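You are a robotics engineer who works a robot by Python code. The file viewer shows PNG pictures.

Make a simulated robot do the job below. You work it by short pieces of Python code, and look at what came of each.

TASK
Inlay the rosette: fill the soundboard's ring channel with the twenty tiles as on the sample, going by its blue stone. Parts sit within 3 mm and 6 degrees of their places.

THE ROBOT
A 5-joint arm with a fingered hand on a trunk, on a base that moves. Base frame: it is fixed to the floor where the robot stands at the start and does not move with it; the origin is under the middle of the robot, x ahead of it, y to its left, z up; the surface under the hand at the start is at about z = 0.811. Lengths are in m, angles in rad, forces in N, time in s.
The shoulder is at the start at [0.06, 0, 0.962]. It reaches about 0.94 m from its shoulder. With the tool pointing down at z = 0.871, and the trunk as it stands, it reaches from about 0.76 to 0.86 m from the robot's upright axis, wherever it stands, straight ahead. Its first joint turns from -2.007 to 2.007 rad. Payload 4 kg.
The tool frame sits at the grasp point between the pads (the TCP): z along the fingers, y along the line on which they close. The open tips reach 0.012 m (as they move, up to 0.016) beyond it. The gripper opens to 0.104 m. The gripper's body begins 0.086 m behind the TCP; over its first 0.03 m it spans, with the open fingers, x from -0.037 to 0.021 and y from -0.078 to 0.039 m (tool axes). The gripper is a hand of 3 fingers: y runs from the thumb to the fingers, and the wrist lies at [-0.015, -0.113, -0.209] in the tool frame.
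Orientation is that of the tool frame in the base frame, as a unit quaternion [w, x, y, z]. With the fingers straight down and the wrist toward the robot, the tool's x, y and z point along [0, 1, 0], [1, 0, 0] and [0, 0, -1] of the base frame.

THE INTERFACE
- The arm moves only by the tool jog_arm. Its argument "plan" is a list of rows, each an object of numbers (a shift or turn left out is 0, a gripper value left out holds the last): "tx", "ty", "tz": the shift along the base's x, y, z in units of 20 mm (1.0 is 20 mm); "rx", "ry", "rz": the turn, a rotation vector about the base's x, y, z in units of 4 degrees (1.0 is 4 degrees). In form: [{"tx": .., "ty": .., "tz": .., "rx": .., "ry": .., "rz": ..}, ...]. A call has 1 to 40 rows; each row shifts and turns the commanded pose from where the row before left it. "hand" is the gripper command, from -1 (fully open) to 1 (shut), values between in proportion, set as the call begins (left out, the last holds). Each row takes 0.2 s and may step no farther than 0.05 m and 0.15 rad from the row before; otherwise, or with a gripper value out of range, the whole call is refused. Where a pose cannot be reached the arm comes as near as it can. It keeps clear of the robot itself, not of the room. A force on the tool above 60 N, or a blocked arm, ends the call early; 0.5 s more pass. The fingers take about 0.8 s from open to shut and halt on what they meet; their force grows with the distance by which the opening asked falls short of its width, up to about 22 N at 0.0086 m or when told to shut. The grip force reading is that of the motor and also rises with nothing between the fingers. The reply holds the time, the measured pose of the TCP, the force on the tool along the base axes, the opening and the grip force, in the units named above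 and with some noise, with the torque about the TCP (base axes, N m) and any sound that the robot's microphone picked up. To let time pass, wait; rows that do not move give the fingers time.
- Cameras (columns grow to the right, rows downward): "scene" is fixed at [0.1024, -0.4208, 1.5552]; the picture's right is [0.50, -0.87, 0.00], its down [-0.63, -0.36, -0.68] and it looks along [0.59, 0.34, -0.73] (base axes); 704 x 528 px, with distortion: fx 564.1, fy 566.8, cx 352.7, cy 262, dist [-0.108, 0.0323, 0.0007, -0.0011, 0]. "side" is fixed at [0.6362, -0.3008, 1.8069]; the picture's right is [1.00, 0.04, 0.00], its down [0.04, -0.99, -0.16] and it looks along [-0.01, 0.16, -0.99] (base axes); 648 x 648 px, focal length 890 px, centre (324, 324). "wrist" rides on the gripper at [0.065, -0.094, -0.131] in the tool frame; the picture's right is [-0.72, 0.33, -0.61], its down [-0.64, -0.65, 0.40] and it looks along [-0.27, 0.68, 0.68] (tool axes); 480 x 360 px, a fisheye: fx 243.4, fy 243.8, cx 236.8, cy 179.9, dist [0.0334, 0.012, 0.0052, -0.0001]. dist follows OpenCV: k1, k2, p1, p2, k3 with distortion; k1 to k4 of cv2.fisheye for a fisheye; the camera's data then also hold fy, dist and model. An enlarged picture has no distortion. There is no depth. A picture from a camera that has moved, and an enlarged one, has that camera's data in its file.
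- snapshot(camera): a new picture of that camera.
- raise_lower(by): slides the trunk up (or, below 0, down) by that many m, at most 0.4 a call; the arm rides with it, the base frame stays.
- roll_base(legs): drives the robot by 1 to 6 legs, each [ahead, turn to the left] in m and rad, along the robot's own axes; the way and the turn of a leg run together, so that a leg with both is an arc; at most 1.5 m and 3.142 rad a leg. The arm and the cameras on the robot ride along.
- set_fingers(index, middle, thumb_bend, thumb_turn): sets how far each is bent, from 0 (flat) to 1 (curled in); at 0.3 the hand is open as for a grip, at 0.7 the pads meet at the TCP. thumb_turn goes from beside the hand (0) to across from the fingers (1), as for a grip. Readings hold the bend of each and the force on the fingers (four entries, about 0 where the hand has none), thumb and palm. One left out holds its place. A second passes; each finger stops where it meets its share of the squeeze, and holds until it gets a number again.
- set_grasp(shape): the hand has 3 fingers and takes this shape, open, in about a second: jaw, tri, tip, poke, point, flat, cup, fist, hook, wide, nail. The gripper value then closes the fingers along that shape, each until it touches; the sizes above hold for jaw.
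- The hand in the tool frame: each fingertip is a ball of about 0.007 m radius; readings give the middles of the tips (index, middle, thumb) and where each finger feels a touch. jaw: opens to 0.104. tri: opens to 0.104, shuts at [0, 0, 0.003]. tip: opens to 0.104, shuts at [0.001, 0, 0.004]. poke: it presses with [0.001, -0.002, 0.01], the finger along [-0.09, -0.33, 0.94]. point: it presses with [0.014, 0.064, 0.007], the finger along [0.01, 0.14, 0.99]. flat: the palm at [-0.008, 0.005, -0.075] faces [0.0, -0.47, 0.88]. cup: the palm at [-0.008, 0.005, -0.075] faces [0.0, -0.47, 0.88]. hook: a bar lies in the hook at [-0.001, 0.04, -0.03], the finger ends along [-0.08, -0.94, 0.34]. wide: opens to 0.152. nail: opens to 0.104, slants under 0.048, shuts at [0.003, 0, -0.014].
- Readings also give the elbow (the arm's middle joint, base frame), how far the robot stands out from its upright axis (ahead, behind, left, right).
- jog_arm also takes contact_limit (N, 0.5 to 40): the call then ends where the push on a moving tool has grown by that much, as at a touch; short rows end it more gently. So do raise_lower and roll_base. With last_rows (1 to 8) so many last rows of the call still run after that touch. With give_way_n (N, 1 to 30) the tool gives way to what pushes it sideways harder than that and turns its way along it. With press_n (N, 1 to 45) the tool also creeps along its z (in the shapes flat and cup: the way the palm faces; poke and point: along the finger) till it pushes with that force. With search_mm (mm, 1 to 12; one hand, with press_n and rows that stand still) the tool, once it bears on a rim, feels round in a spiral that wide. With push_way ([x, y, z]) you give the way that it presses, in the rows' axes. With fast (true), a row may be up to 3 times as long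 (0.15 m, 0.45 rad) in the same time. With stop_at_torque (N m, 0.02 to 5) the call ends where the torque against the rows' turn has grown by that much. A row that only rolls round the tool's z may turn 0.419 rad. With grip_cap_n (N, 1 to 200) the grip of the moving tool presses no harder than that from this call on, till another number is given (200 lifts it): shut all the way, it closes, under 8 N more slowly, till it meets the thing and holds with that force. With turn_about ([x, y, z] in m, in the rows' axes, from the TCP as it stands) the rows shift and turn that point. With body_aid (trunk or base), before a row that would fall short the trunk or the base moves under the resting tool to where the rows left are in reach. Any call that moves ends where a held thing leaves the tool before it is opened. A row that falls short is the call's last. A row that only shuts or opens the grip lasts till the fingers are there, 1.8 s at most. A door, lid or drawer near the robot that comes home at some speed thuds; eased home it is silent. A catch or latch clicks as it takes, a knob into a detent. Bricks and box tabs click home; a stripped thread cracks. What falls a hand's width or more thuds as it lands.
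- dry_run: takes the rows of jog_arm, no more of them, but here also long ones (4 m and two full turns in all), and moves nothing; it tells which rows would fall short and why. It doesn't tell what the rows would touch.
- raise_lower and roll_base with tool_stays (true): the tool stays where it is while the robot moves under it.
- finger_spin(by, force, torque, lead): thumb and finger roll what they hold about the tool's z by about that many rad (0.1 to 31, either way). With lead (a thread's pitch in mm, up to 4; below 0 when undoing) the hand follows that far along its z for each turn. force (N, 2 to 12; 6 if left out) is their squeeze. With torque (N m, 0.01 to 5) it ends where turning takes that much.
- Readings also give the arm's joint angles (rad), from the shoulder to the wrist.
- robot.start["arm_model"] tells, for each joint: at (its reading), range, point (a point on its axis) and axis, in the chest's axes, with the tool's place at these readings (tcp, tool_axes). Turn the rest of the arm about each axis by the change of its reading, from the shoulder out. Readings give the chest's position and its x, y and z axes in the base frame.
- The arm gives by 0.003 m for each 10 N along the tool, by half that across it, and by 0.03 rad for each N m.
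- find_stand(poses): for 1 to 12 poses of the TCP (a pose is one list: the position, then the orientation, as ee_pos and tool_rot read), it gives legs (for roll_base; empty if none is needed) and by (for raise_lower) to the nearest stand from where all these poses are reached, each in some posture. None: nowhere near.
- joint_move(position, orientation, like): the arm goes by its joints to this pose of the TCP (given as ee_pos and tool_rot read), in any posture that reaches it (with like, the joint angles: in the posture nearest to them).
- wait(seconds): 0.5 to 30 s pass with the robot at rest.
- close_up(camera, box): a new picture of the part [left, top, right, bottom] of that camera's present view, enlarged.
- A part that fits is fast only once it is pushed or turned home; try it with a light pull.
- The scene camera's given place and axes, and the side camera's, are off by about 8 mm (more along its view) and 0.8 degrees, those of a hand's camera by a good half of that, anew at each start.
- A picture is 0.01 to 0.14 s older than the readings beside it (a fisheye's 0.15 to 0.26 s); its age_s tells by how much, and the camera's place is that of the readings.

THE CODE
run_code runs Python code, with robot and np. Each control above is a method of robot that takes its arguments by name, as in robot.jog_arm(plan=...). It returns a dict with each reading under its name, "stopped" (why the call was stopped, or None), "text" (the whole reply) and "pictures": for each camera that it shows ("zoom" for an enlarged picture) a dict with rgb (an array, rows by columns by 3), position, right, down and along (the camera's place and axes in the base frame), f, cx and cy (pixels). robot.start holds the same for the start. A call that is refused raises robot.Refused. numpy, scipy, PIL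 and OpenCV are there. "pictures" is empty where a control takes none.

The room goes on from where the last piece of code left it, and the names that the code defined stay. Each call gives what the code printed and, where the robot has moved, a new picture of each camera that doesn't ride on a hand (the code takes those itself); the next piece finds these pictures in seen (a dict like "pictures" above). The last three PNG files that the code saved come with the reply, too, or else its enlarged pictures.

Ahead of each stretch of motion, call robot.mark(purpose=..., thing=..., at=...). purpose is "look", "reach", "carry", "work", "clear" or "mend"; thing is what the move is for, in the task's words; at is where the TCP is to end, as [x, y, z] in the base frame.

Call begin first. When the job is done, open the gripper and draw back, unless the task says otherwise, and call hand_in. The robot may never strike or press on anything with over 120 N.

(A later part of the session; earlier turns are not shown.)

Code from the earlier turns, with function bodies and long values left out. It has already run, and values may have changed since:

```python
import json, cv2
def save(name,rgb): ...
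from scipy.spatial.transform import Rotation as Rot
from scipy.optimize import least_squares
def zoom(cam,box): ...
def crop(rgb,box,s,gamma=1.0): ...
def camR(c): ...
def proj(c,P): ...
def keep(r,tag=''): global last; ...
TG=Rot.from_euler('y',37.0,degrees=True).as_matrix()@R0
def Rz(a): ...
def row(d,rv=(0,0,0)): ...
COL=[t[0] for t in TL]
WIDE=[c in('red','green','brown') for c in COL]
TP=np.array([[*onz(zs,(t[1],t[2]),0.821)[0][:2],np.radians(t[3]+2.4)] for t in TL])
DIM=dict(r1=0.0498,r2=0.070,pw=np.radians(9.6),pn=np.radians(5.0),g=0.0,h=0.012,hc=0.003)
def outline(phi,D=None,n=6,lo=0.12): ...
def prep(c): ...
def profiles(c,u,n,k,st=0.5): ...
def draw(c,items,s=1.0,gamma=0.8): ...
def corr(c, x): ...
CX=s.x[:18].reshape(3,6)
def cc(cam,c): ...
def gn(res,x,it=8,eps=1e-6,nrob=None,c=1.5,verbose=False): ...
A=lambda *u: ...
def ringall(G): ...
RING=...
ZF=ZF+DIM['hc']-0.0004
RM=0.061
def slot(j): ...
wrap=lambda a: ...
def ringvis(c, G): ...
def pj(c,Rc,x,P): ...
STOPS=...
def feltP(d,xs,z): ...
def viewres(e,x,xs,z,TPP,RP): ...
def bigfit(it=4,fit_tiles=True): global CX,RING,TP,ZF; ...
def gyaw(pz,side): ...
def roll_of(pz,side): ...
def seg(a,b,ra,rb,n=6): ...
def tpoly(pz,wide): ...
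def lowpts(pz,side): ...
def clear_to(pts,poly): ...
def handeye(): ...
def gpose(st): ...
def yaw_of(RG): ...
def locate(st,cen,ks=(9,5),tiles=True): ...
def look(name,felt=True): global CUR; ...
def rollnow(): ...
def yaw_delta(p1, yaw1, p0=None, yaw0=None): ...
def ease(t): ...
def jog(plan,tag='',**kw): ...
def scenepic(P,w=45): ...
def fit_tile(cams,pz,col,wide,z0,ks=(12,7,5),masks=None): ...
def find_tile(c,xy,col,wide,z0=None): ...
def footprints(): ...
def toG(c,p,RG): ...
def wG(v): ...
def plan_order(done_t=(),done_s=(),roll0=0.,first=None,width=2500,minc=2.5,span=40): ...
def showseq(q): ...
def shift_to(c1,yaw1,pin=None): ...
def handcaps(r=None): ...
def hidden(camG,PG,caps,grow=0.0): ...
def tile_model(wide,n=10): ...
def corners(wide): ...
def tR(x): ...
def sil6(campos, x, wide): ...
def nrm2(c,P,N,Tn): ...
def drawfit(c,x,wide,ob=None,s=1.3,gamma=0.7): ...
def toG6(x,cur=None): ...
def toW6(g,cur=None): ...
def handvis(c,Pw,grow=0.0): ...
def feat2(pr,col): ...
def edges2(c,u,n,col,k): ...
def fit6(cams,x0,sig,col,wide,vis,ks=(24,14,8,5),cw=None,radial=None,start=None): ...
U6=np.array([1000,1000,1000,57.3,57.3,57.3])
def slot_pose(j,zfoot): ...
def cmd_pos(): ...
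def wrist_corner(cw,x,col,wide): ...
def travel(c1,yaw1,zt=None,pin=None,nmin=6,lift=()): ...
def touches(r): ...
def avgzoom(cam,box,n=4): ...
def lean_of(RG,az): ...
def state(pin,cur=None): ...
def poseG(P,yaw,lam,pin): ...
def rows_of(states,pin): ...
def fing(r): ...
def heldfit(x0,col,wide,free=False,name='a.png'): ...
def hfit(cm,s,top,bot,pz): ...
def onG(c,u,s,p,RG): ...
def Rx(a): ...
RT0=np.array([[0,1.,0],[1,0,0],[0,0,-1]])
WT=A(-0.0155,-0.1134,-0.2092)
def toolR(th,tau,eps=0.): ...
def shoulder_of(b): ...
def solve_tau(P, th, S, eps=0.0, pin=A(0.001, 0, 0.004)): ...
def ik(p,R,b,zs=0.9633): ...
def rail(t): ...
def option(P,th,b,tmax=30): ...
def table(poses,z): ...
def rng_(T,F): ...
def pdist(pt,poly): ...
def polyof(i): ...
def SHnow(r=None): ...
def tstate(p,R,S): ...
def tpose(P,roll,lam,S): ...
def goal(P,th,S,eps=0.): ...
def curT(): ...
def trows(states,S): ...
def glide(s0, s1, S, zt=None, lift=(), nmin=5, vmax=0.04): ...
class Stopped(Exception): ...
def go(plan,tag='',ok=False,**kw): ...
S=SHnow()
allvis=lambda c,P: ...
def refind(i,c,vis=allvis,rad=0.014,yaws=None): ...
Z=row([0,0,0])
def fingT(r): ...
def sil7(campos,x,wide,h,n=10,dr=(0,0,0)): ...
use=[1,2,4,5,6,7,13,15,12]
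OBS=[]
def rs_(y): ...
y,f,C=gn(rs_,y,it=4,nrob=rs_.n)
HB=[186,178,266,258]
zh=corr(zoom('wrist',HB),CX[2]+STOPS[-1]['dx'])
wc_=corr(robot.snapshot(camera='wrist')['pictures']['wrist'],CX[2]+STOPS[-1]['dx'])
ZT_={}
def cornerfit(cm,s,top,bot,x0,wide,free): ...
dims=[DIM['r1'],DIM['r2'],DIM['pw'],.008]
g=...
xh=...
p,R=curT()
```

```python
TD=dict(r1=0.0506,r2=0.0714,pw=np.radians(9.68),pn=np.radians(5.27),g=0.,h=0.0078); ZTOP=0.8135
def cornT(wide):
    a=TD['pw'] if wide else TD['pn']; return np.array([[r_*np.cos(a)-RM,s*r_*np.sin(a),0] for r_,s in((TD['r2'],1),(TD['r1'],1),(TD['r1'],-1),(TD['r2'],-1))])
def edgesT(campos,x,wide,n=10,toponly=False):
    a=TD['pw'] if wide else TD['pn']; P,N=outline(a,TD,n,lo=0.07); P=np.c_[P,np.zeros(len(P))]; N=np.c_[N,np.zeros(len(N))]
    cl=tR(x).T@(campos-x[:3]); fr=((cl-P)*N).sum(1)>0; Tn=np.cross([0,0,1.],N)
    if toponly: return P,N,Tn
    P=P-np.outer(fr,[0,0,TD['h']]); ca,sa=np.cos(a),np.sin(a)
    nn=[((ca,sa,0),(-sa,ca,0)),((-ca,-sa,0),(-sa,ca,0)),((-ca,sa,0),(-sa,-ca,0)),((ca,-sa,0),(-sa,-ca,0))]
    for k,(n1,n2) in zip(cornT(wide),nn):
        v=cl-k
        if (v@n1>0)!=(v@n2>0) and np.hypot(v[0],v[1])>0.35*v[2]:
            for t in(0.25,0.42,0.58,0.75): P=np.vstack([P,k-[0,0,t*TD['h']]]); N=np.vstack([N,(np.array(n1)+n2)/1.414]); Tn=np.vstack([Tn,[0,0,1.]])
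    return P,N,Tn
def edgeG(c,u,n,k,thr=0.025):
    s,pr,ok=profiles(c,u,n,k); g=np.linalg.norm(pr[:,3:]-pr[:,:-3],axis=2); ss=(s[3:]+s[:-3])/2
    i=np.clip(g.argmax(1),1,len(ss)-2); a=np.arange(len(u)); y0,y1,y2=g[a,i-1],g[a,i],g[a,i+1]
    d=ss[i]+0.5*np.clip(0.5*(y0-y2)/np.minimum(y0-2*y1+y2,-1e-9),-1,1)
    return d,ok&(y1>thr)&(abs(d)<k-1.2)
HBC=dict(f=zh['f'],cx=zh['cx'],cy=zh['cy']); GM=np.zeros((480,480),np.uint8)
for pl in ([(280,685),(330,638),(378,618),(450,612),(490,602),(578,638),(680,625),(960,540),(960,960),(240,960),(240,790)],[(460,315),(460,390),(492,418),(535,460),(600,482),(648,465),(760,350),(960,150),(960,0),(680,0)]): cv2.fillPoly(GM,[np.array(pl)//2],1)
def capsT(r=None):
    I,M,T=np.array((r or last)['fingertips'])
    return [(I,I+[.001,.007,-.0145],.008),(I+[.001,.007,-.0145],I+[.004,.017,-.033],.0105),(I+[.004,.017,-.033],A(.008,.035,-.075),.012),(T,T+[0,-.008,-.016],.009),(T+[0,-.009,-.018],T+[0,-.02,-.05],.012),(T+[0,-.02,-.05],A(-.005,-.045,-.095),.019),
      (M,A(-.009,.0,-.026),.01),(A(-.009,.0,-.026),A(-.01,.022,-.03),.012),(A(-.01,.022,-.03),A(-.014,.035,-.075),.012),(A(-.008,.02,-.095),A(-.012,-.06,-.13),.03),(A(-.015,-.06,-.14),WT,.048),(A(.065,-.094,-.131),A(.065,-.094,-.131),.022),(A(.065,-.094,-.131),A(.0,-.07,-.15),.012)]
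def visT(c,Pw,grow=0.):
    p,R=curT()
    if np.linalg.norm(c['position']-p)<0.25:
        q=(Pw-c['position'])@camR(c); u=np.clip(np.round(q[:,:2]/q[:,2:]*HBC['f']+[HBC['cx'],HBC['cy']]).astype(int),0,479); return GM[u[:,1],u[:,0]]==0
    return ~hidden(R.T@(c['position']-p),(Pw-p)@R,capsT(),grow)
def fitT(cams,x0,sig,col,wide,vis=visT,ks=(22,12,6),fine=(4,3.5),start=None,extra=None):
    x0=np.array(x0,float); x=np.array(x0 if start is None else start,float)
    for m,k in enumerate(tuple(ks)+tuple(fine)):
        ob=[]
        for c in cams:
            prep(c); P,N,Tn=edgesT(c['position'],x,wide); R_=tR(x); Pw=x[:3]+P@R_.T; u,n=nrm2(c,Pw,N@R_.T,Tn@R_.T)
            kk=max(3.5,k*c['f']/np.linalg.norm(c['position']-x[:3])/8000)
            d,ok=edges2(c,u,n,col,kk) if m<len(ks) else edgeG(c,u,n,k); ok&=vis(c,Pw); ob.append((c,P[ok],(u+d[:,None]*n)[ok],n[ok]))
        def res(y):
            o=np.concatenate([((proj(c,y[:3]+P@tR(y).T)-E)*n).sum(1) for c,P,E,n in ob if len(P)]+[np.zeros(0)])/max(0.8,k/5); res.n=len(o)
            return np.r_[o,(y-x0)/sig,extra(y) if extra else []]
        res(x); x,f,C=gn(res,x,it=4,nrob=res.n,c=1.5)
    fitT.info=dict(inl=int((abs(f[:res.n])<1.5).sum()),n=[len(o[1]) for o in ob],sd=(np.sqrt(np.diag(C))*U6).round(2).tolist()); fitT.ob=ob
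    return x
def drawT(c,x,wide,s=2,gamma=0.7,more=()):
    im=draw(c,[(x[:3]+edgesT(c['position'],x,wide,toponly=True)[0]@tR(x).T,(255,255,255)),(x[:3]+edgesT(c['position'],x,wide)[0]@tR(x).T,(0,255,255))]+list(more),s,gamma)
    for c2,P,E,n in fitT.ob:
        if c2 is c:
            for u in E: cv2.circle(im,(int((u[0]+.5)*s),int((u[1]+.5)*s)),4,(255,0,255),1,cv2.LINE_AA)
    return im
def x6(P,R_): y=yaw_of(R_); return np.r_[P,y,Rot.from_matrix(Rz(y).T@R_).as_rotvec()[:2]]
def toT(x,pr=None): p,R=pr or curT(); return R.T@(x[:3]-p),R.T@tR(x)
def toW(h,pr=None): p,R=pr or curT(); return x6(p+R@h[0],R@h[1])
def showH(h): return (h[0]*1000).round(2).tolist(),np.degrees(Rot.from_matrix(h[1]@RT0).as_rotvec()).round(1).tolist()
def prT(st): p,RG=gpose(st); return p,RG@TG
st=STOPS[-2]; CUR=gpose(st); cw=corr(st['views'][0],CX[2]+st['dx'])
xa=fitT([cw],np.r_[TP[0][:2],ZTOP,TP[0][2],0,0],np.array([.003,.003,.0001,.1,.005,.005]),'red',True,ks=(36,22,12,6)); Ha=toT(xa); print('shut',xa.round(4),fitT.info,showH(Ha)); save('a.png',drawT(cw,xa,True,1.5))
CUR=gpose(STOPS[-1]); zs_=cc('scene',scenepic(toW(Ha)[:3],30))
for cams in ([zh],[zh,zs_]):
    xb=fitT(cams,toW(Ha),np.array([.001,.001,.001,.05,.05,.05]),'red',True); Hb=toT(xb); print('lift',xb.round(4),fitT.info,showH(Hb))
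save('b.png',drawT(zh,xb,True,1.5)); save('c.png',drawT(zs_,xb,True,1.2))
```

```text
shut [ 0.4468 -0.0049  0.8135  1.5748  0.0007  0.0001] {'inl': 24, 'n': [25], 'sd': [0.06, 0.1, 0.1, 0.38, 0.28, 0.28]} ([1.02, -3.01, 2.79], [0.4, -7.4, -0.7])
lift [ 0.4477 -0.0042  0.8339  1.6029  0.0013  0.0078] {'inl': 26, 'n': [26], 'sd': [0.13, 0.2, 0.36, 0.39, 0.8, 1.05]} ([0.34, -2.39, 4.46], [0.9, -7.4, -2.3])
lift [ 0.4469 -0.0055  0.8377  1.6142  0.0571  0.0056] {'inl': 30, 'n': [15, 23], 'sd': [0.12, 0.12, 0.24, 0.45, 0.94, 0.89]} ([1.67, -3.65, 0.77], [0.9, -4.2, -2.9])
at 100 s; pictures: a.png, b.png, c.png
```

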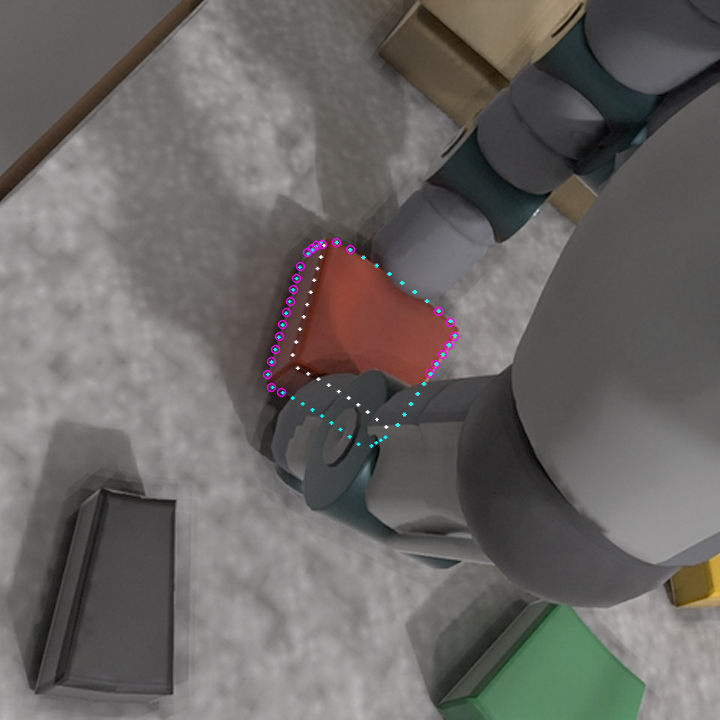

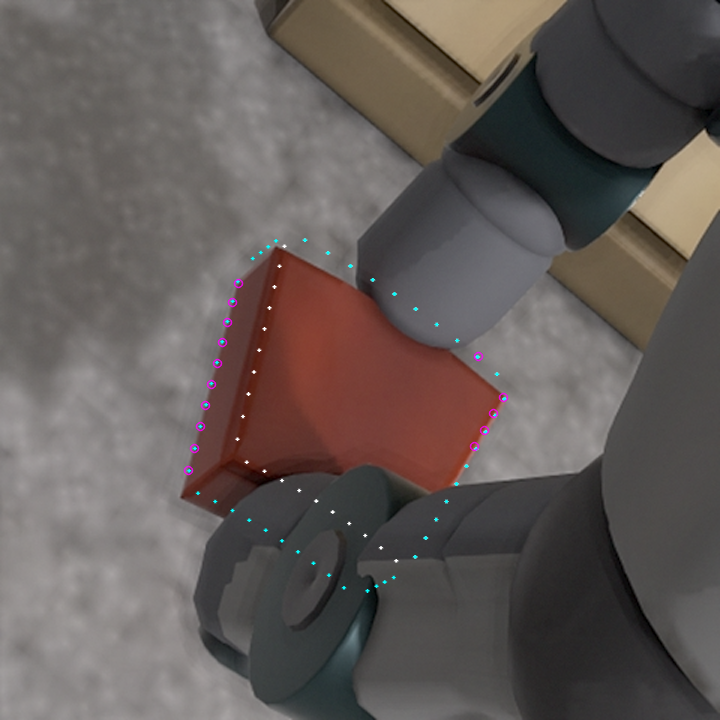

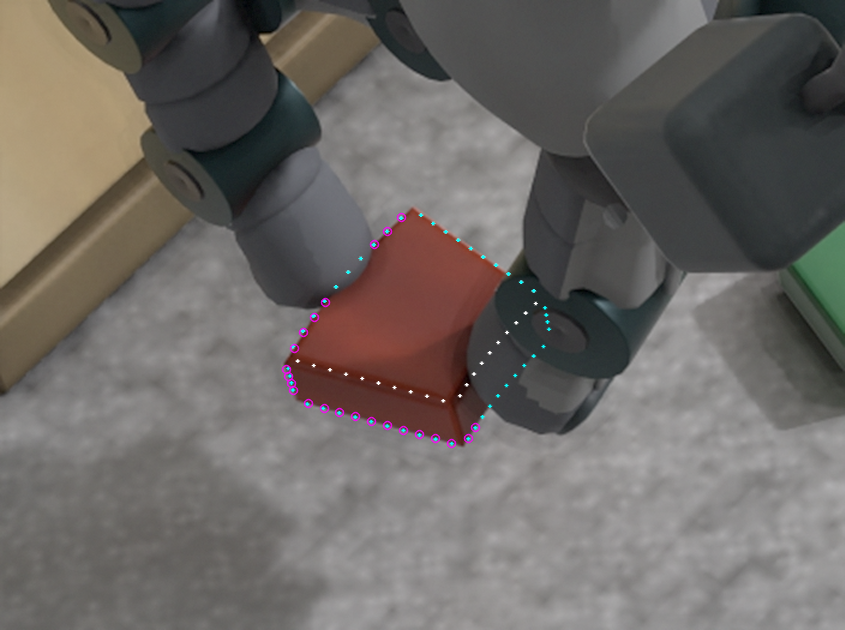

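```python
PT=A(.001,-.003,.003)
xb=fitT([zh],toW(Ha),np.array([.001,.001,.0002,.05,.03,.03]),'red',True); H=toT(xb); print(fitT.info,showH(H))
def slotP(j,dt=0.,dr=0.):
    a=slot(j)[2]+dt/RM; return A(RING['x']+(RM+dr)*np.cos(a),RING['y']+(RM+dr)*np.sin(a),a)
def place_goal(H,j,wide,S,zb,dt=0.,dr=0.,eps=0.):
    # hand state that puts the tile's underside over the slot, its lowest corner zb above the board
    t=slotP(j,dt,dr); B=cornT(wide)-[0,0,TD['h']]; th=t[2]+(0 if (H[1][1,0]>0) else np.pi); P=A(t[0],t[1],RING['z']+.007+zb)
    for _ in range(6):
        tau,fl=solve_tau(P,th,S,eps,PT); R=toolR(th,tau,eps); Rt=R@H[1]; th+=wrap(t[2]-np.arctan2(Rt[1,0],Rt[0,0]))
        p=P-R@PT; c=p+R@H[0]; cb=c+Rt@[0,0,-TD['h']]; P=P+[t[0]-cb[0],t[1]-cb[1],RING['z']+zb-(c+B@Rt.T)[:,2].min()]
    return tstate(P-R@PT,R,S),tau
def slot_err(x,j,wide):
    B=x[:3]+(cornT(wide)-[0,0,TD['h']])@tR(x).T; cb=x[:3]+tR(x)@[0,0,-TD['h']]; d=cb[:2]-[RING['x'],RING['y']]; a=np.arctan2(d[1],d[0])
    return dict(rad=round((np.hypot(*d)-RM)*1000,2),tan=round(wrap(a-slot(j)[2])*RM*1000,2),yaw=round(np.degrees(wrap(x[3]-a)),1),roll=round(np.degrees(x[4]),1),pitch=round(np.degrees(x[5]),1),z=((B[:,2]-RING['z'])*1000).round(1).tolist())
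def check(plan):
    t=robot.dry_run(plan=plan)['text']
    if not t.startswith('every row'): raise Stopped(t)
j=0; s1,tau=place_goal(H,j,True,S,0.008,dt=-0.0005); print(s1,np.degrees(tau))
plan,pe=glide(tstate(*curT(),S),s1,S,zt=0.848); check(plan)
robot.mark(purpose='carry',thing='red tile',at=(pe-[0,0,.009]).tolist())
r=go(plan+[Z],'carry'); fingT(r)
st=look('ring0',felt=False); print([(e['ring'][2].sum() if e['ring'] else 0,0 if not e['felt'] else len(e['felt'][1])) for e in st['obs']])
zh=corr(zoom('wrist',HB),CX[2]+st['dx'])
xb=fitT([zh],toW(H),np.array([.001,.001,.0002,.05,.03,.03]),'red',True); H2=toT(xb); print(fitT.info,showH(H2)); print(slot_err(xb,j,True))
save('a.png',drawT(zh,xb,True,2,more=[(ringall(RING),(0,0,255))]))
w=corr(robot.snapshot(camera='wrist')['pictures']['wrist'],CX[2]+st['dx']); save('b.png',draw(w,[(ringall(RING),(255,0,255))],2.5))
```

```text
{'inl': 20, 'n': [25], 'sd': [0.08, 0.14, 0.19, 0.36, 0.71, 0.82]} ([0.89, -3.2, 3.05], [2.7, -7.8, -1.7])
(array([ 0.7483, -0.1116,  0.8359]), np.float64(0.009047263673029148), 0.6458048780861017) -0.5070074427619911
carry t 102.4 rows 13 F [-0.4, -0.2, -0.1] ff [2.7, 0.0, 2.9] w 0.0211  
   mot 4.6 I [0.7, 13.4, 3.2] T [0.1, -18.0, 1.9] touch [[1.3, 8.9, 4.8], None, [-0.5, -12.5, 4.4]]
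ring0 fit (182, 0.54) dx [ 0.6 -0.5  2.8  0.6 -2.5 -1. ] reading-located [ 2.  -3.2 -1.9] tilt [-13.01 -32.08]
[(np.int64(30), 0), (np.int64(93), 0), (np.int64(43), 0), (np.int64(16), 0)]
{'inl': 22, 'n': [25], 'sd': [0.12, 0.12, 0.18, 0.39, 0.7, 0.75]} ([0.75, -2.86, 3.26], [4.6, -7.5, -2.2])
{'rad': np.float64(0.5), 'tan': np.float64(-0.02), 'yaw': np.float64(0.4), 'roll': np.float64(-7.9), 'pitch': np.float64(4.6), 'z': [9.9, 12.0, 14.3, 13.1]}
at 102 s; pictures: scene, side, a.png, b.png
```

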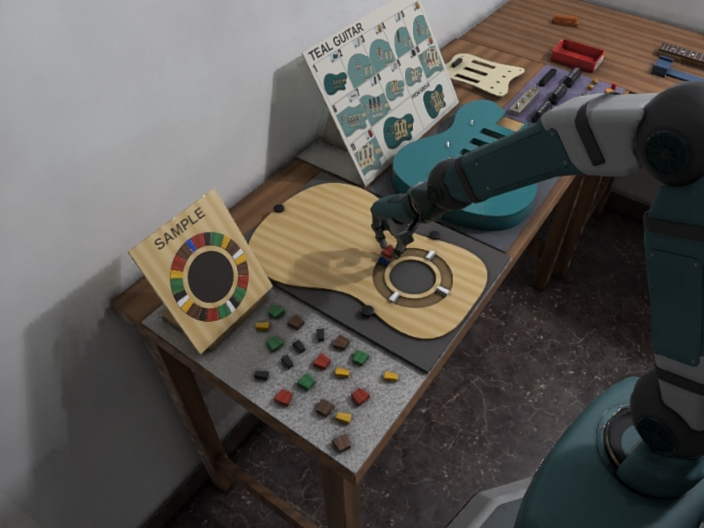

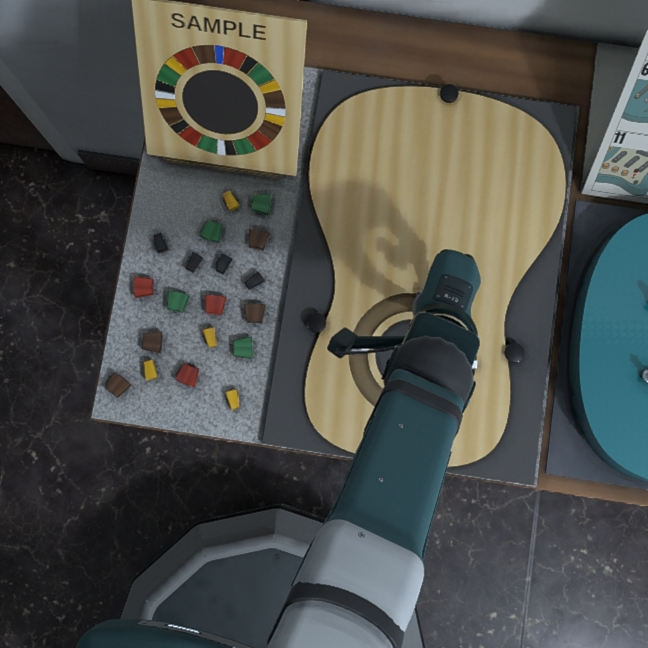

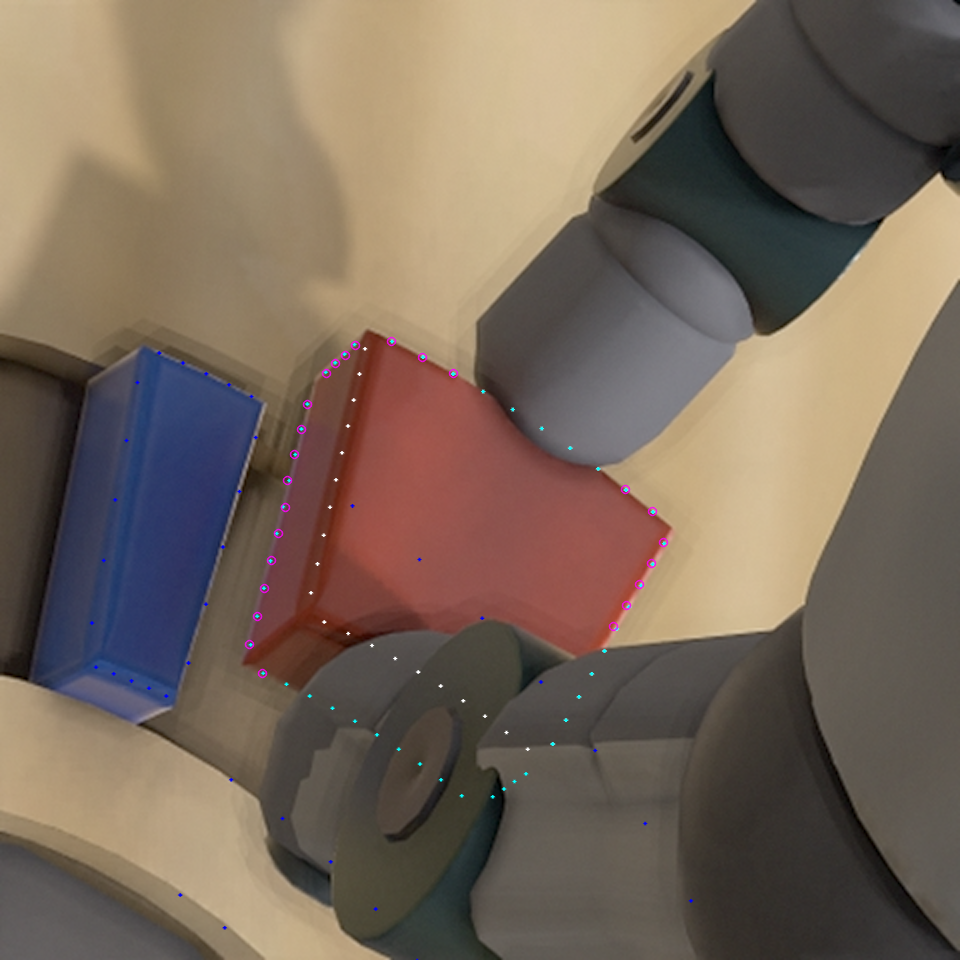

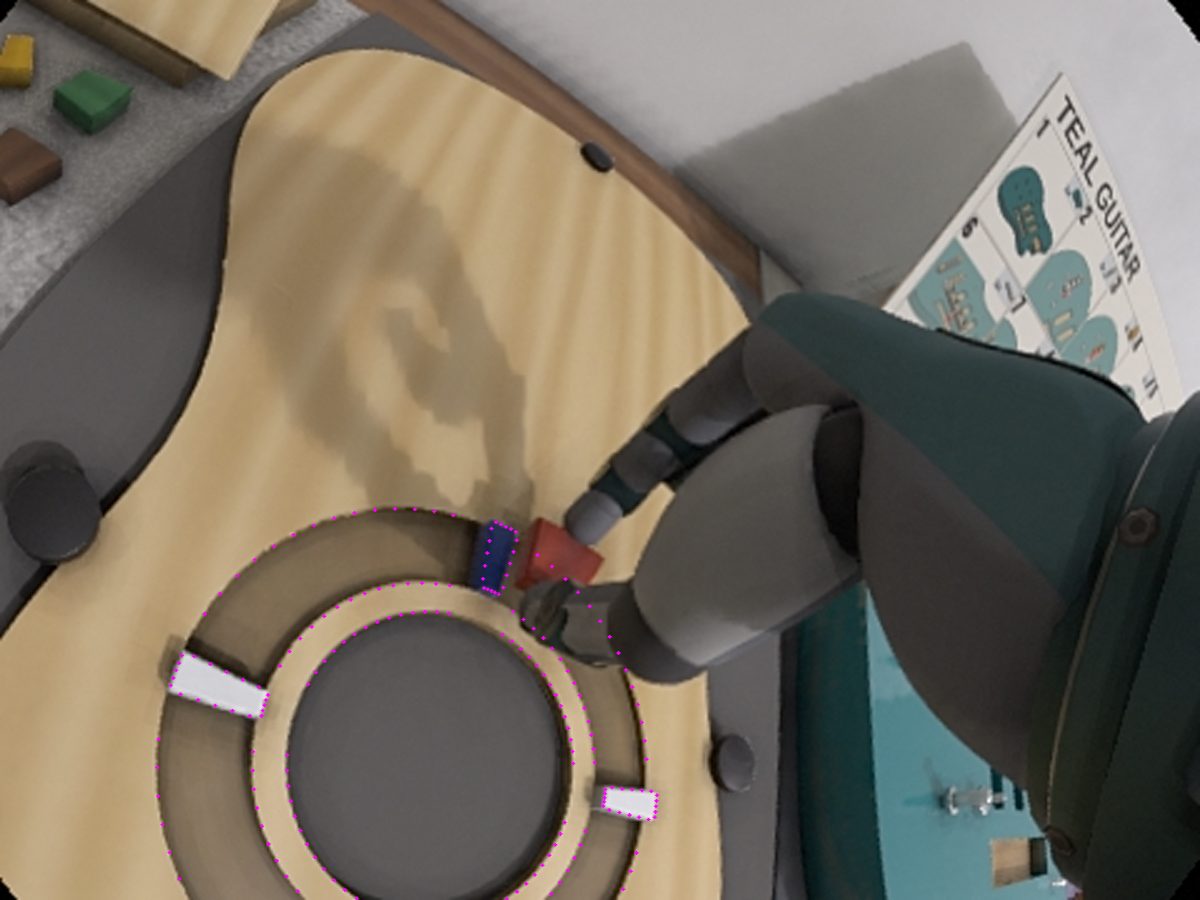

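```python
xb=fitT([zh],toW(Ha),np.array([.001,.001,.00015,.05,.008,.008]),'red',True); H=toT(xb); print(fitT.info,showH(H)); print(slot_err(xb,j,True))
def step(s1,S,fr=(0.45,0.85,1.0),zfr=None,tag='',**kw):
    s0=tstate(*curT(),S); zfr=zfr or fr
    sts=[s0]+[(np.r_[s0[0][:2]+(s1[0]-s0[0])[:2]*a,s0[0][2]+(s1[0]-s0[0])[2]*b],s0[1]+(s1[1]-s0[1])*a,s0[2]+(s1[2]-s0[2])*a) for a,b in zip(fr,zfr)]
    plan,pe=trows(sts,S); print('   step',((s1[0]-s0[0])*1000).round(2),np.degrees([s1[1]-s0[1],s1[2]-s0[2]]).round(2))
    return go(plan+[Z],tag,**kw)
def ringlook(name,H,j,wide,col,nm='a.png'):
    global zh
    st=look(name,felt=False); zh=corr(zoom('wrist',HB),CX[2]+st['dx']); x=toW(H); e=slot_err(x,j,wide); print('   ',{k:(v if k=='z' else float(v)) for k,v in e.items()})
    fitT.ob=[]; a=np.arange(0,2*np.pi,.02); rim=np.vstack([np.c_[RING['x']+r_*np.cos(a),RING['y']+r_*np.sin(a),0*a+RING['z']] for r_ in(RING['ri'],RING['ro'])])
    save(nm,drawT(zh,x,wide,1.8,more=[(rim,(0,0,255))])); return e
s1,tau=place_goal(H,j,True,S,0.0015,dt=-0.001)
r=step(s1,S,fr=(.6,1,1),zfr=(.35,.75,1),tag='lower'); fingT(r)
e=ringlook('ring0b',H,j,True,'red')
z=cc('scene',scenepic(toW(H)[:3],25)); save('b.png',drawT(z,toW(H),True,1.3))
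```

```text
{'inl': 16, 'n': [23], 'sd': [0.1, 0.11, 0.14, 0.33, 0.41, 0.44]} ([0.77, -3.59, 2.91], [0.6, -7.0, -3.6])
{'rad': np.float64(0.33), 'tan': np.float64(0.09), 'yaw': np.float64(1.7), 'roll': np.float64(-7.4), 'pitch': np.float64(0.7), 'z': [10.9, 11.6, 13.8, 14.0]}
   step [ 1.15 -0.7  -9.71] [-2.88 -0.16]
lower t 103.6 rows 4 F [-0.3, 0.0, 0.1] ff [2.8, 0.0, 2.8] w 0.0211  
   mot 5.2 I [0.7, 13.4, 3.2] T [0.1, -18.0, 1.9] touch [[0.9, 8.9, 5.0], None, [-1.7, -11.7, 4.4]]
ring0b fit (164, 0.63) dx [-0.9  0.3  3.1  0.3 -1.9  0.3] reading-located [ 2.  -1.5  0.1] tilt [-13.12 -31.57]
    {'rad': -1.02, 'tan': -2.32, 'yaw': 1.2, 'roll': -5.6, 'pitch': 1.1, 'z': [0.4, 1.1, 2.8, 2.7]}
at 104 s; pictures: scene, side, a.png, b.png
```

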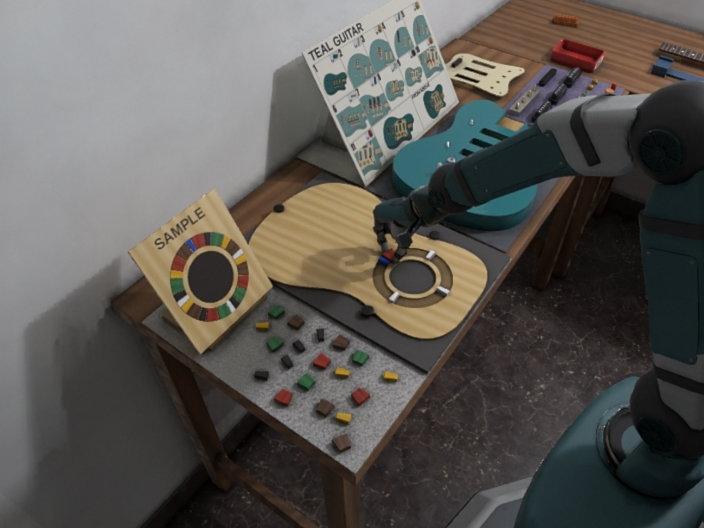

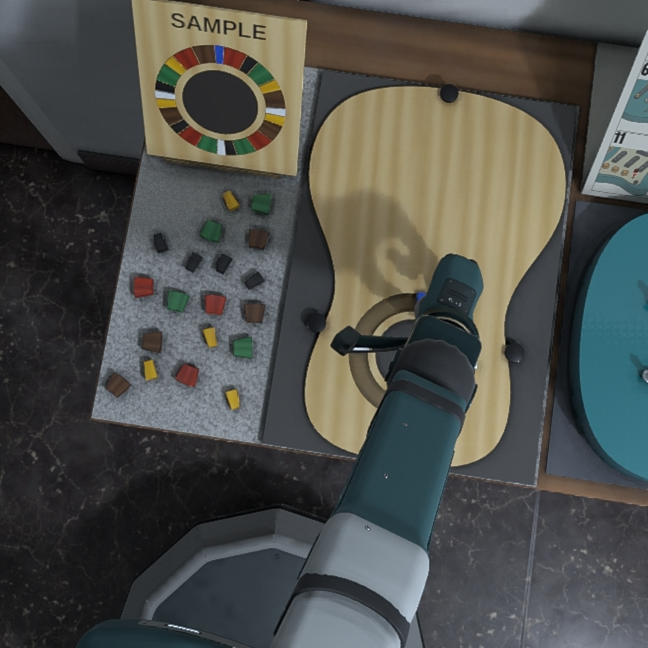

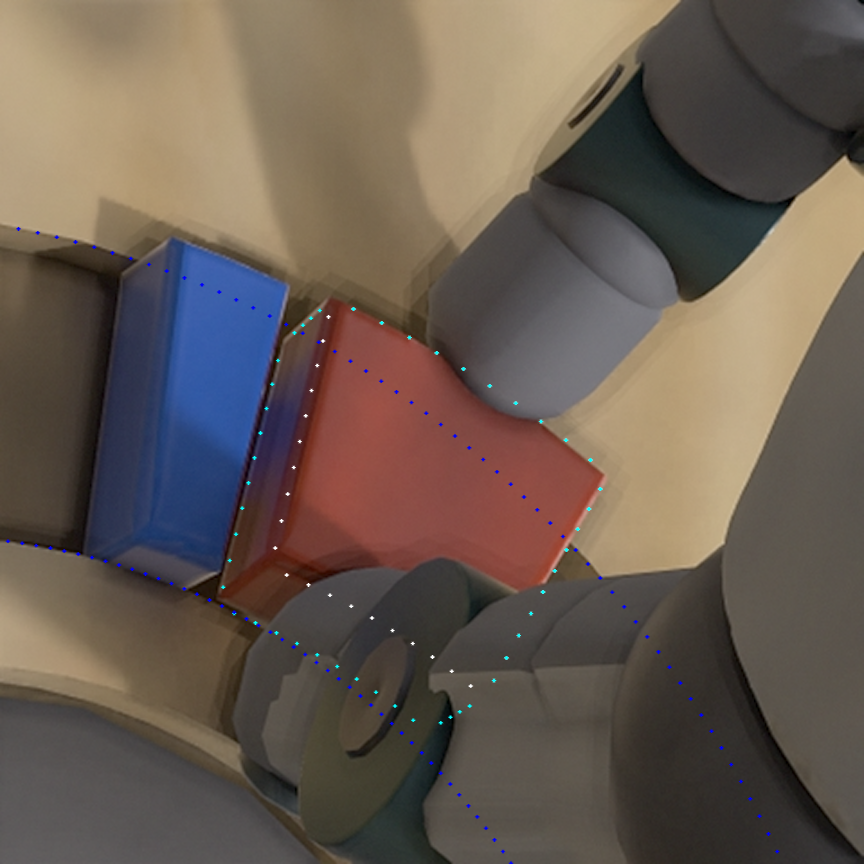

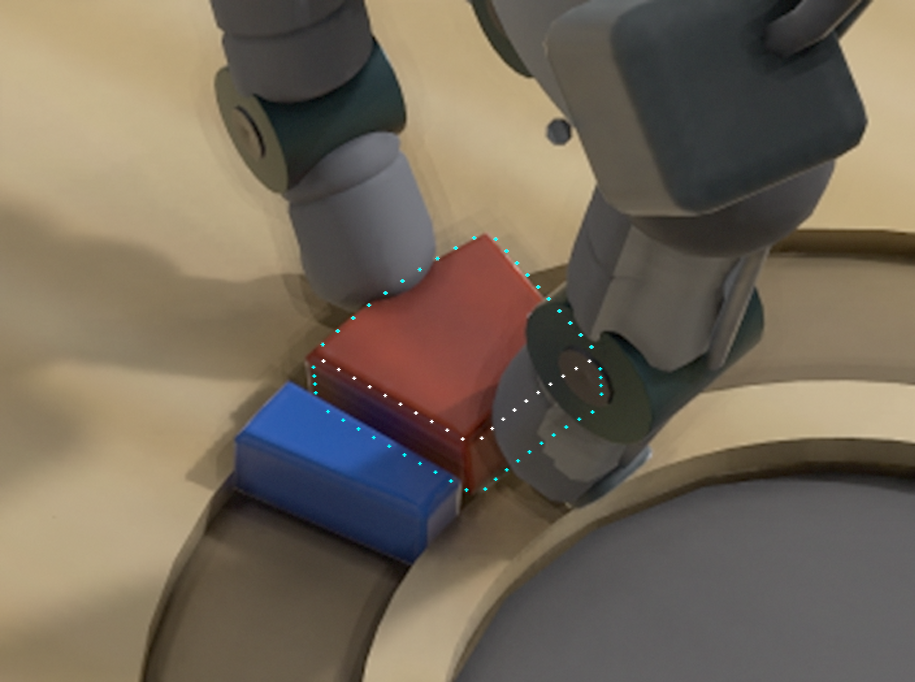

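```python
def fitT(cams,x0,sig,col,wide,vis=visT,ks=(22,12,6),fine=(5,4,4),start=None):
    x0=np.array(x0,float); x=np.r_[x0 if start is None else start,0.]
    for m,k in enumerate(tuple(ks)+tuple(fine)):
        ob=[]
        for c in cams:
            prep(c); P,N,Tn=edgesT(c['position'],x,wide,n=16); R_=tR(x); Pw=x[:3]+P@R_.T; u,n=nrm2(c,Pw,N@R_.T,Tn@R_.T)
            kk=max(3.5,k*c['f']/np.linalg.norm(c['position']-x[:3])/8000)
            d,ok=edges2(c,u,n,col,kk) if m<len(ks) else edgeG(c,u,n,k); ok&=vis(c,Pw); ob.append((c,P[ok],(u+d[:,None]*n)[ok],n[ok]))
        def res(y):
            o=(np.concatenate([((proj(c,y[:3]+P@tR(y).T)-E)*n).sum(1) for c,P,E,n in ob if len(P)]+[np.zeros(0)])+y[6])/max(1.0,k/4); res.n=len(o)
            return np.r_[o,(y[:6]-x0)/sig,y[6]/1.0]
        res(x); x,f,C=gn(res,x,it=4,nrob=res.n,c=2.0)
    fitT.info=dict(inl=int((abs(f[:res.n])<1.5).sum()),n=[len(o[1]) for o in ob],bias=round(float(x[6]),2),sd=(np.sqrt(np.diag(C))[:6]*U6).round(2).tolist()); fitT.ob=ob
    return x[:6]
st=[s for s in STOPS if s['name']=='shut0'][0]; keepCUR=CUR; CUR=gpose(st); cw=corr(st['views'][0],CX[2]+st['dx'])
xa=fitT([cw],np.r_[TP[0][:2],ZTOP,TP[0][2],0,0],np.array([.003,.003,.0001,.1,.005,.005]),'red',True,ks=(36,22,12,6)); Ha=toT(xa); print('shut',fitT.info,showH(Ha))
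st=[s for s in STOPS if s['name']=='lift0'][0]; CUR=gpose(st); cw=corr(st['views'][0],CX[2]+st['dx'])
for sg in (.008,.03):
    xb=fitT([cw],toW(Ha),np.array([.001,.001,.0003,.05,sg,sg]),'red',True); print('lift',fitT.info,showH(toT(xb)))
CUR=keepCUR
for sg in (.008,.03,.02):
    xb=fitT([zh],toW(Ha),np.array([.001,.001,.0003,.05,sg,sg]),'red',True); print('now',fitT.info,showH(toT(xb)),slot_err(xb,0,True))
H=toT(xb); save('a.png',drawT(zh,xb,True,2))
xs=fitT([z],xb,np.array([.001,.001,.0001,.05,.01,.01]),'red',True); print('scene',fitT.info,slot_err(xs,0,True))
print(np.array([s['dx'] for s in STOPS[-6:]]).round(4)*1000)
```

```text
shut {'inl': 37, 'n': [37], 'bias': -0.09, 'sd': [0.06, 0.1, 0.1, 0.39, 0.28, 0.28]} ([1.02, -3.02, 2.78], [0.3, -7.4, -0.6])
lift {'inl': 36, 'n': [36], 'bias': -0.68, 'sd': [0.11, 0.21, 0.29, 0.41, 0.43, 0.44]} ([1.07, -3.5, 2.84], [0.5, -7.4, -2.3])
lift {'inl': 36, 'n': [36], 'bias': -0.65, 'sd': [0.13, 0.23, 0.29, 0.55, 1.07, 1.3]} ([1.07, -3.48, 2.83], [0.8, -7.4, -2.2])
now {'inl': 30, 'n': [36], 'bias': 0.17, 'sd': [0.19, 0.14, 0.29, 0.29, 0.4, 0.43]} ([1.07, -3.69, 2.85], [0.9, -6.8, -3.6]) {'rad': np.float64(-1.14), 'tan': np.float64(-1.99), 'yaw': np.float64(1.0), 'roll': np.float64(-5.4), 'pitch': np.float64(1.4), 'z': [0.4, 1.3, 2.9, 2.7]}
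now {'inl': 33, 'n': [36], 'bias': 0.44, 'sd': [0.19, 0.16, 0.29, 0.43, 0.77, 0.96]} ([0.99, -3.55, 2.81], [2.8, -6.1, -3.4]) {'rad': np.float64(-1.25), 'tan': np.float64(-1.96), 'yaw': np.float64(0.7), 'roll': np.float64(-4.7), 'pitch': np.float64(3.2), 'z': [0.3, 1.8, 3.1, 2.3]}
now {'inl': 33, 'n': [36], 'bias': 0.35, 'sd': [0.19, 0.16, 0.29, 0.39, 0.68, 0.81]} ([1.02, -3.62, 2.82], [2.0, -6.2, -3.4]) {'rad': np.float64(-1.23), 'tan': np.float64(-1.95), 'yaw': np.float64(0.7), 'roll': np.float64(-4.8), 'pitch': np.float64(2.5), 'z': [0.4, 1.6, 3.0, 2.4]}
scene {'inl': 21, 'n': [21], 'bias': 0.42, 'sd': [0.15, 0.17, 0.1, 0.61, 0.56, 0.56]} {'rad': np.float64(-1.09), 'tan': np.float64(-3.11), 'yaw': np.float64(0.4), 'roll': np.float64(-4.7), 'pitch': np.float64(2.4), 'z': [0.4, 1.6, 3.0, 2.4]}
[[-0.   1.6 -0.5  0.7 -2.6  0.2]
 [ 0.   0.6  1.1  1.2 -2.9  0.5]
 [ 0.2  0.7  1.   1.1 -3.   0.8]
 [-0.1 -0.4  0.  -0.1 -1.6  1.1]
 [ 0.6 -0.5  2.8  0.6 -2.5 -1. ]
 [-0.9  0.3  3.1  0.3 -1.9  0.3]]
at 104 s; pictures: a.png
```

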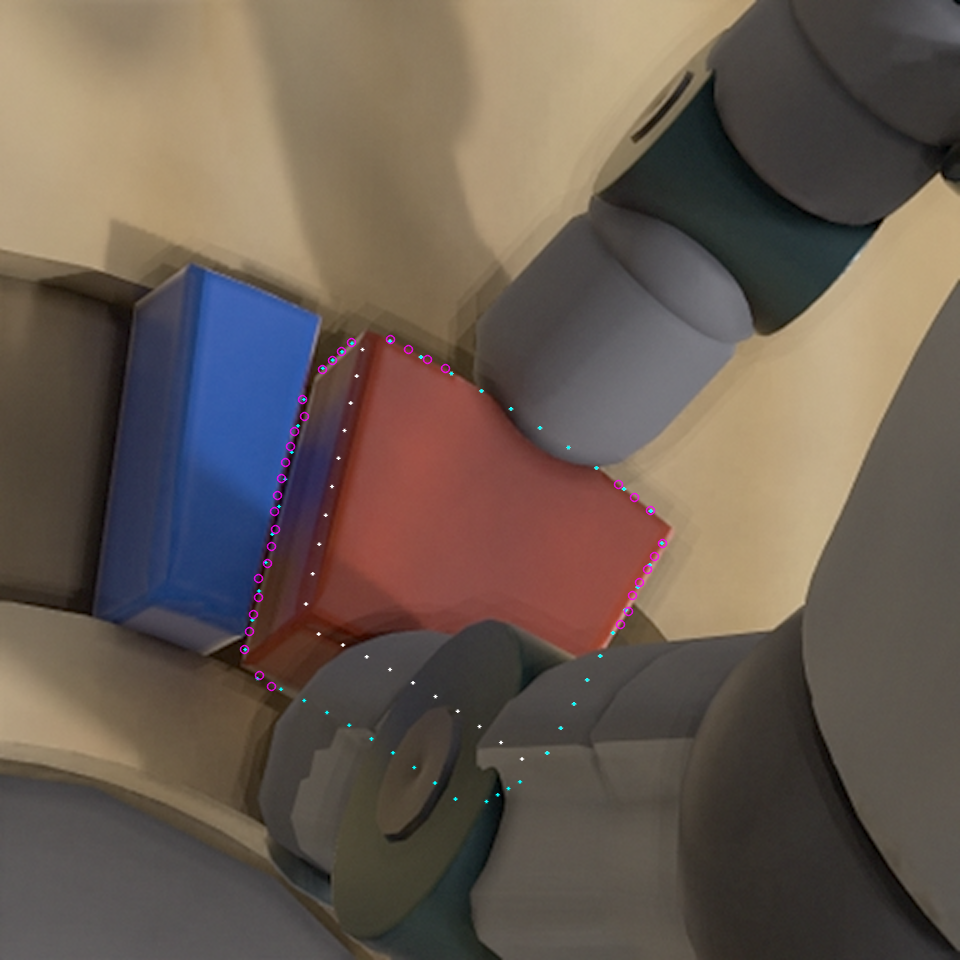

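```python
st=[s for s in STOPS if s['name']=='lift0'][0]; CUR=gpose(st); cw=corr(st['views'][0],CX[2]+st['dx'])
H=toT(fitT([cw],toW(Ha),np.array([.001,.001,.0003,.05,.02,.02]),'red',True)); CUR=keepCUR; print(slot_err(toW(H),0,True))
MOV=[]
def step(s1,S,fr=(0.45,0.85,1.0),zfr=None,tag='',tail=1,**kw):
    s0=tstate(*curT(),S); zfr=zfr or fr
    sts=[s0]+[(np.r_[s0[0][:2]+(s1[0]-s0[0])[:2]*a,s0[0][2]+(s1[0]-s0[0])[2]*b],s0[1]+(s1[1]-s0[1])*a,s0[2]+(s1[2]-s0[2])*a) for a,b in zip(fr,zfr)]
    plan,pe=trows(sts,S); print('   step',((s1[0]-s0[0])*1000).round(2),np.degrees([s1[1]-s0[1],s1[2]-s0[2]]).round(2))
    return go(plan+[Z]*tail,tag,**kw)
_go=go
def go(plan,tag='',ok=False,**kw):
    MOV.append(dict(plan=plan,kw=kw,n0=len(STOPS),tag=tag,base=last['robot x, y, heading'])); r=_go(plan,tag,ok,**kw); MOV[-1]['stopped']=r['stopped']; MOV[-1]['r']=r; return r
s1,tau=place_goal(H,j,True,S,-0.0017,dt=-0.0008); s0=tstate(*curT(),S); s1=(s1[0],s0[1],s0[2])
r=step(s1,S,fr=(1,1),zfr=(0,1),tag='insert'); fingT(r)
e=ringlook('ring0c',H,j,True,'red')
z=cc('scene',scenepic(toW(H)[:3],25)); save('b.png',drawT(z,toW(H),True,1.3))
```

```text
{'rad': np.float64(-0.92), 'tan': np.float64(-2.07), 'yaw': np.float64(-0.3), 'roll': np.float64(-6.0), 'pitch': np.float64(1.2), 'z': [0.4, 1.1, 2.9, 2.9]}
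   step [-1.03  1.32 -1.88] [0. 0.]
insert t 104.6 rows 3 F [0.9, -1.1, 2.8] ff [2.4, 0.0, 3.9] w 0.0168  
   mot 5.6 I [1.1, 11.8, 4.0] T [0.4, -15.7, 2.4] touch [[1.2, 7.5, 7.5], None, [1.6, -12.0, 7.1]]
ring0c fit (162, 0.55) dx [-0.2 -0.4  2.   0.3 -1.5  0. ] reading-located [-0.  -0.9 -0.9] tilt [-13.03 -31.65]
    {'rad': 0.47, 'tan': -0.37, 'yaw': -1.8, 'roll': -6.0, 'pitch': 1.1, 'z': [-1.0, -0.3, 1.5, 1.5]}
at 105 s; pictures: scene, side, a.png, b.png
```

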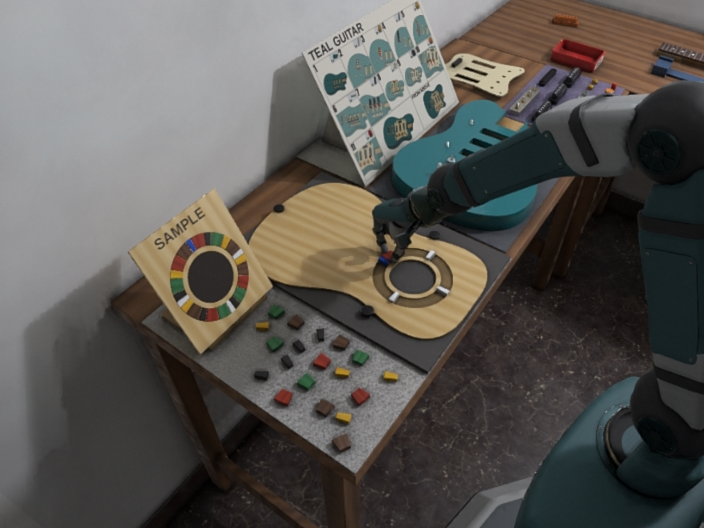

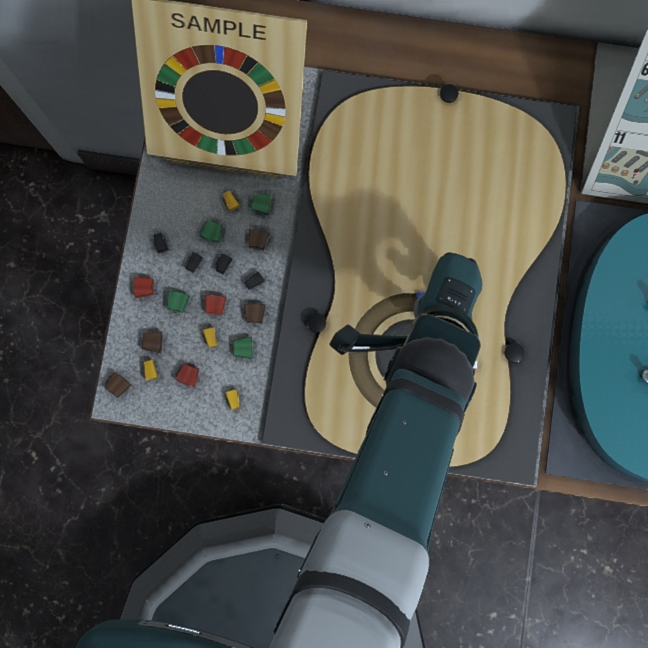

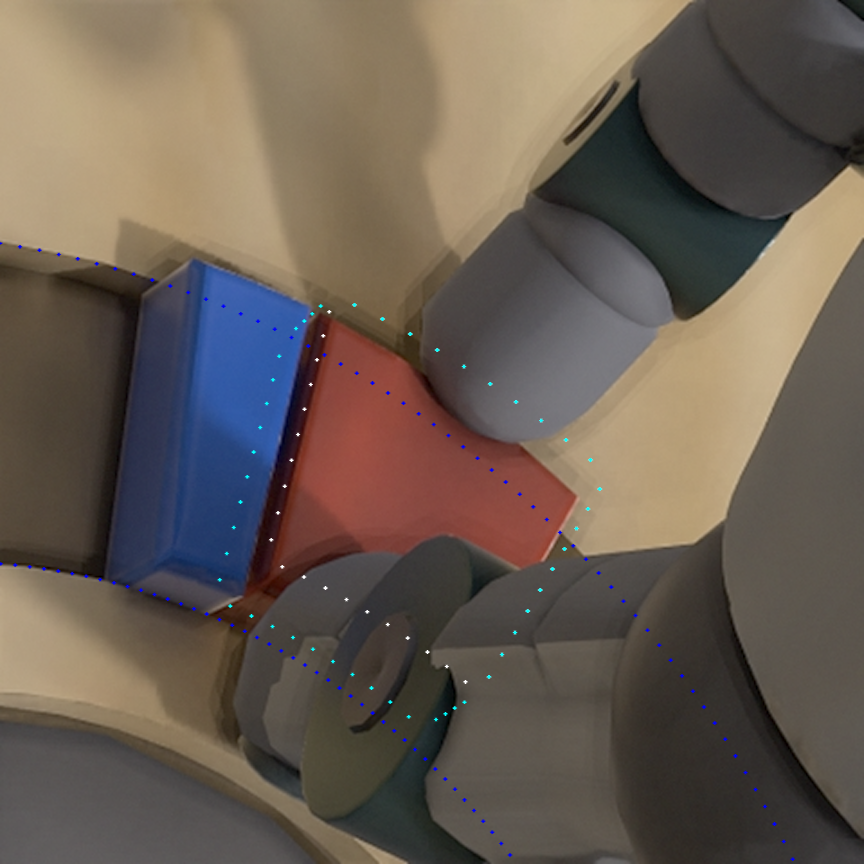

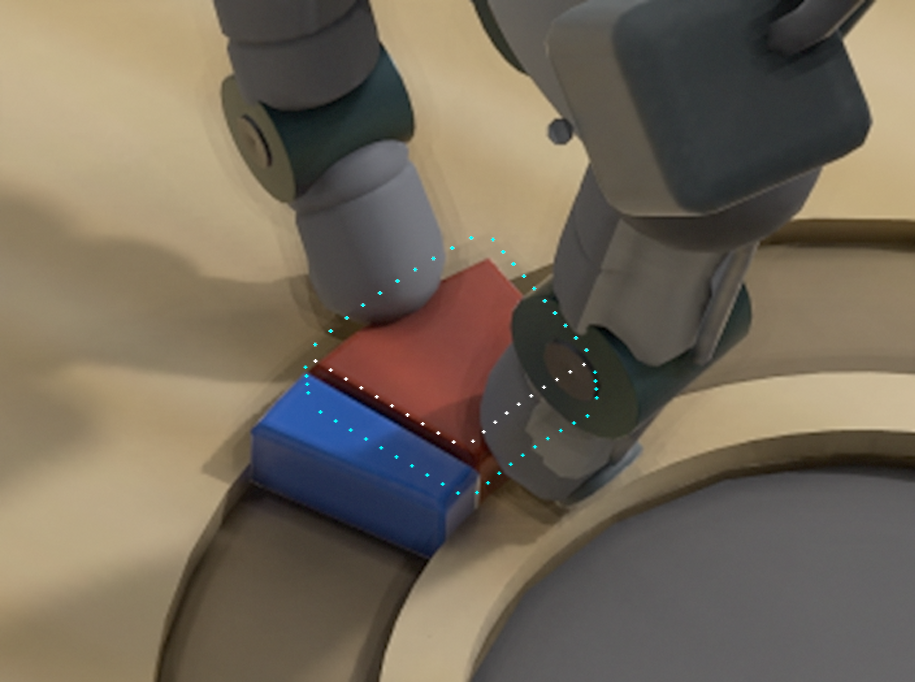

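```python
robot.mark(purpose='clear',thing='red tile',at=(CUR[0]+[0,0,.003]).tolist())
r=go([Z,row([0,0,.003]),Z],'open',hand=0.46); fingT(r)
st=look('open0',felt=False); zh=corr(zoom('wrist',HB),CX[2]+st['dx'])
def seatx(j,dt=0.): t=slotP(j,dt); return np.r_[t[:2],RING['z']+0.005,t[2],0,0]
fitT.ob=[]; save('a.png',drawT(zh,seatx(0),True,1.8))
z=cc('scene',scenepic(seatx(0)[:3],25)); save('b.png',drawT(z,seatx(0),True,1.3))
```

```text
open t 106.3 rows 3 F [1.1, -0.4, -0.2] ff [0.0, 0.0, 0.0] w 0.0286  
   mot 0.0 I [-0.5, 21.5, 3.2] T [0.1, -22.8, 3.0] touch -
open0 fit (166, 0.53) dx [-1.4 -0.5  1.  -0.6 -1.7  0.7] reading-located [ 0.8 -1.5 -1.2] tilt [-13.03 -31.67]
at 106 s; pictures: scene, side, a.png, b.png
```

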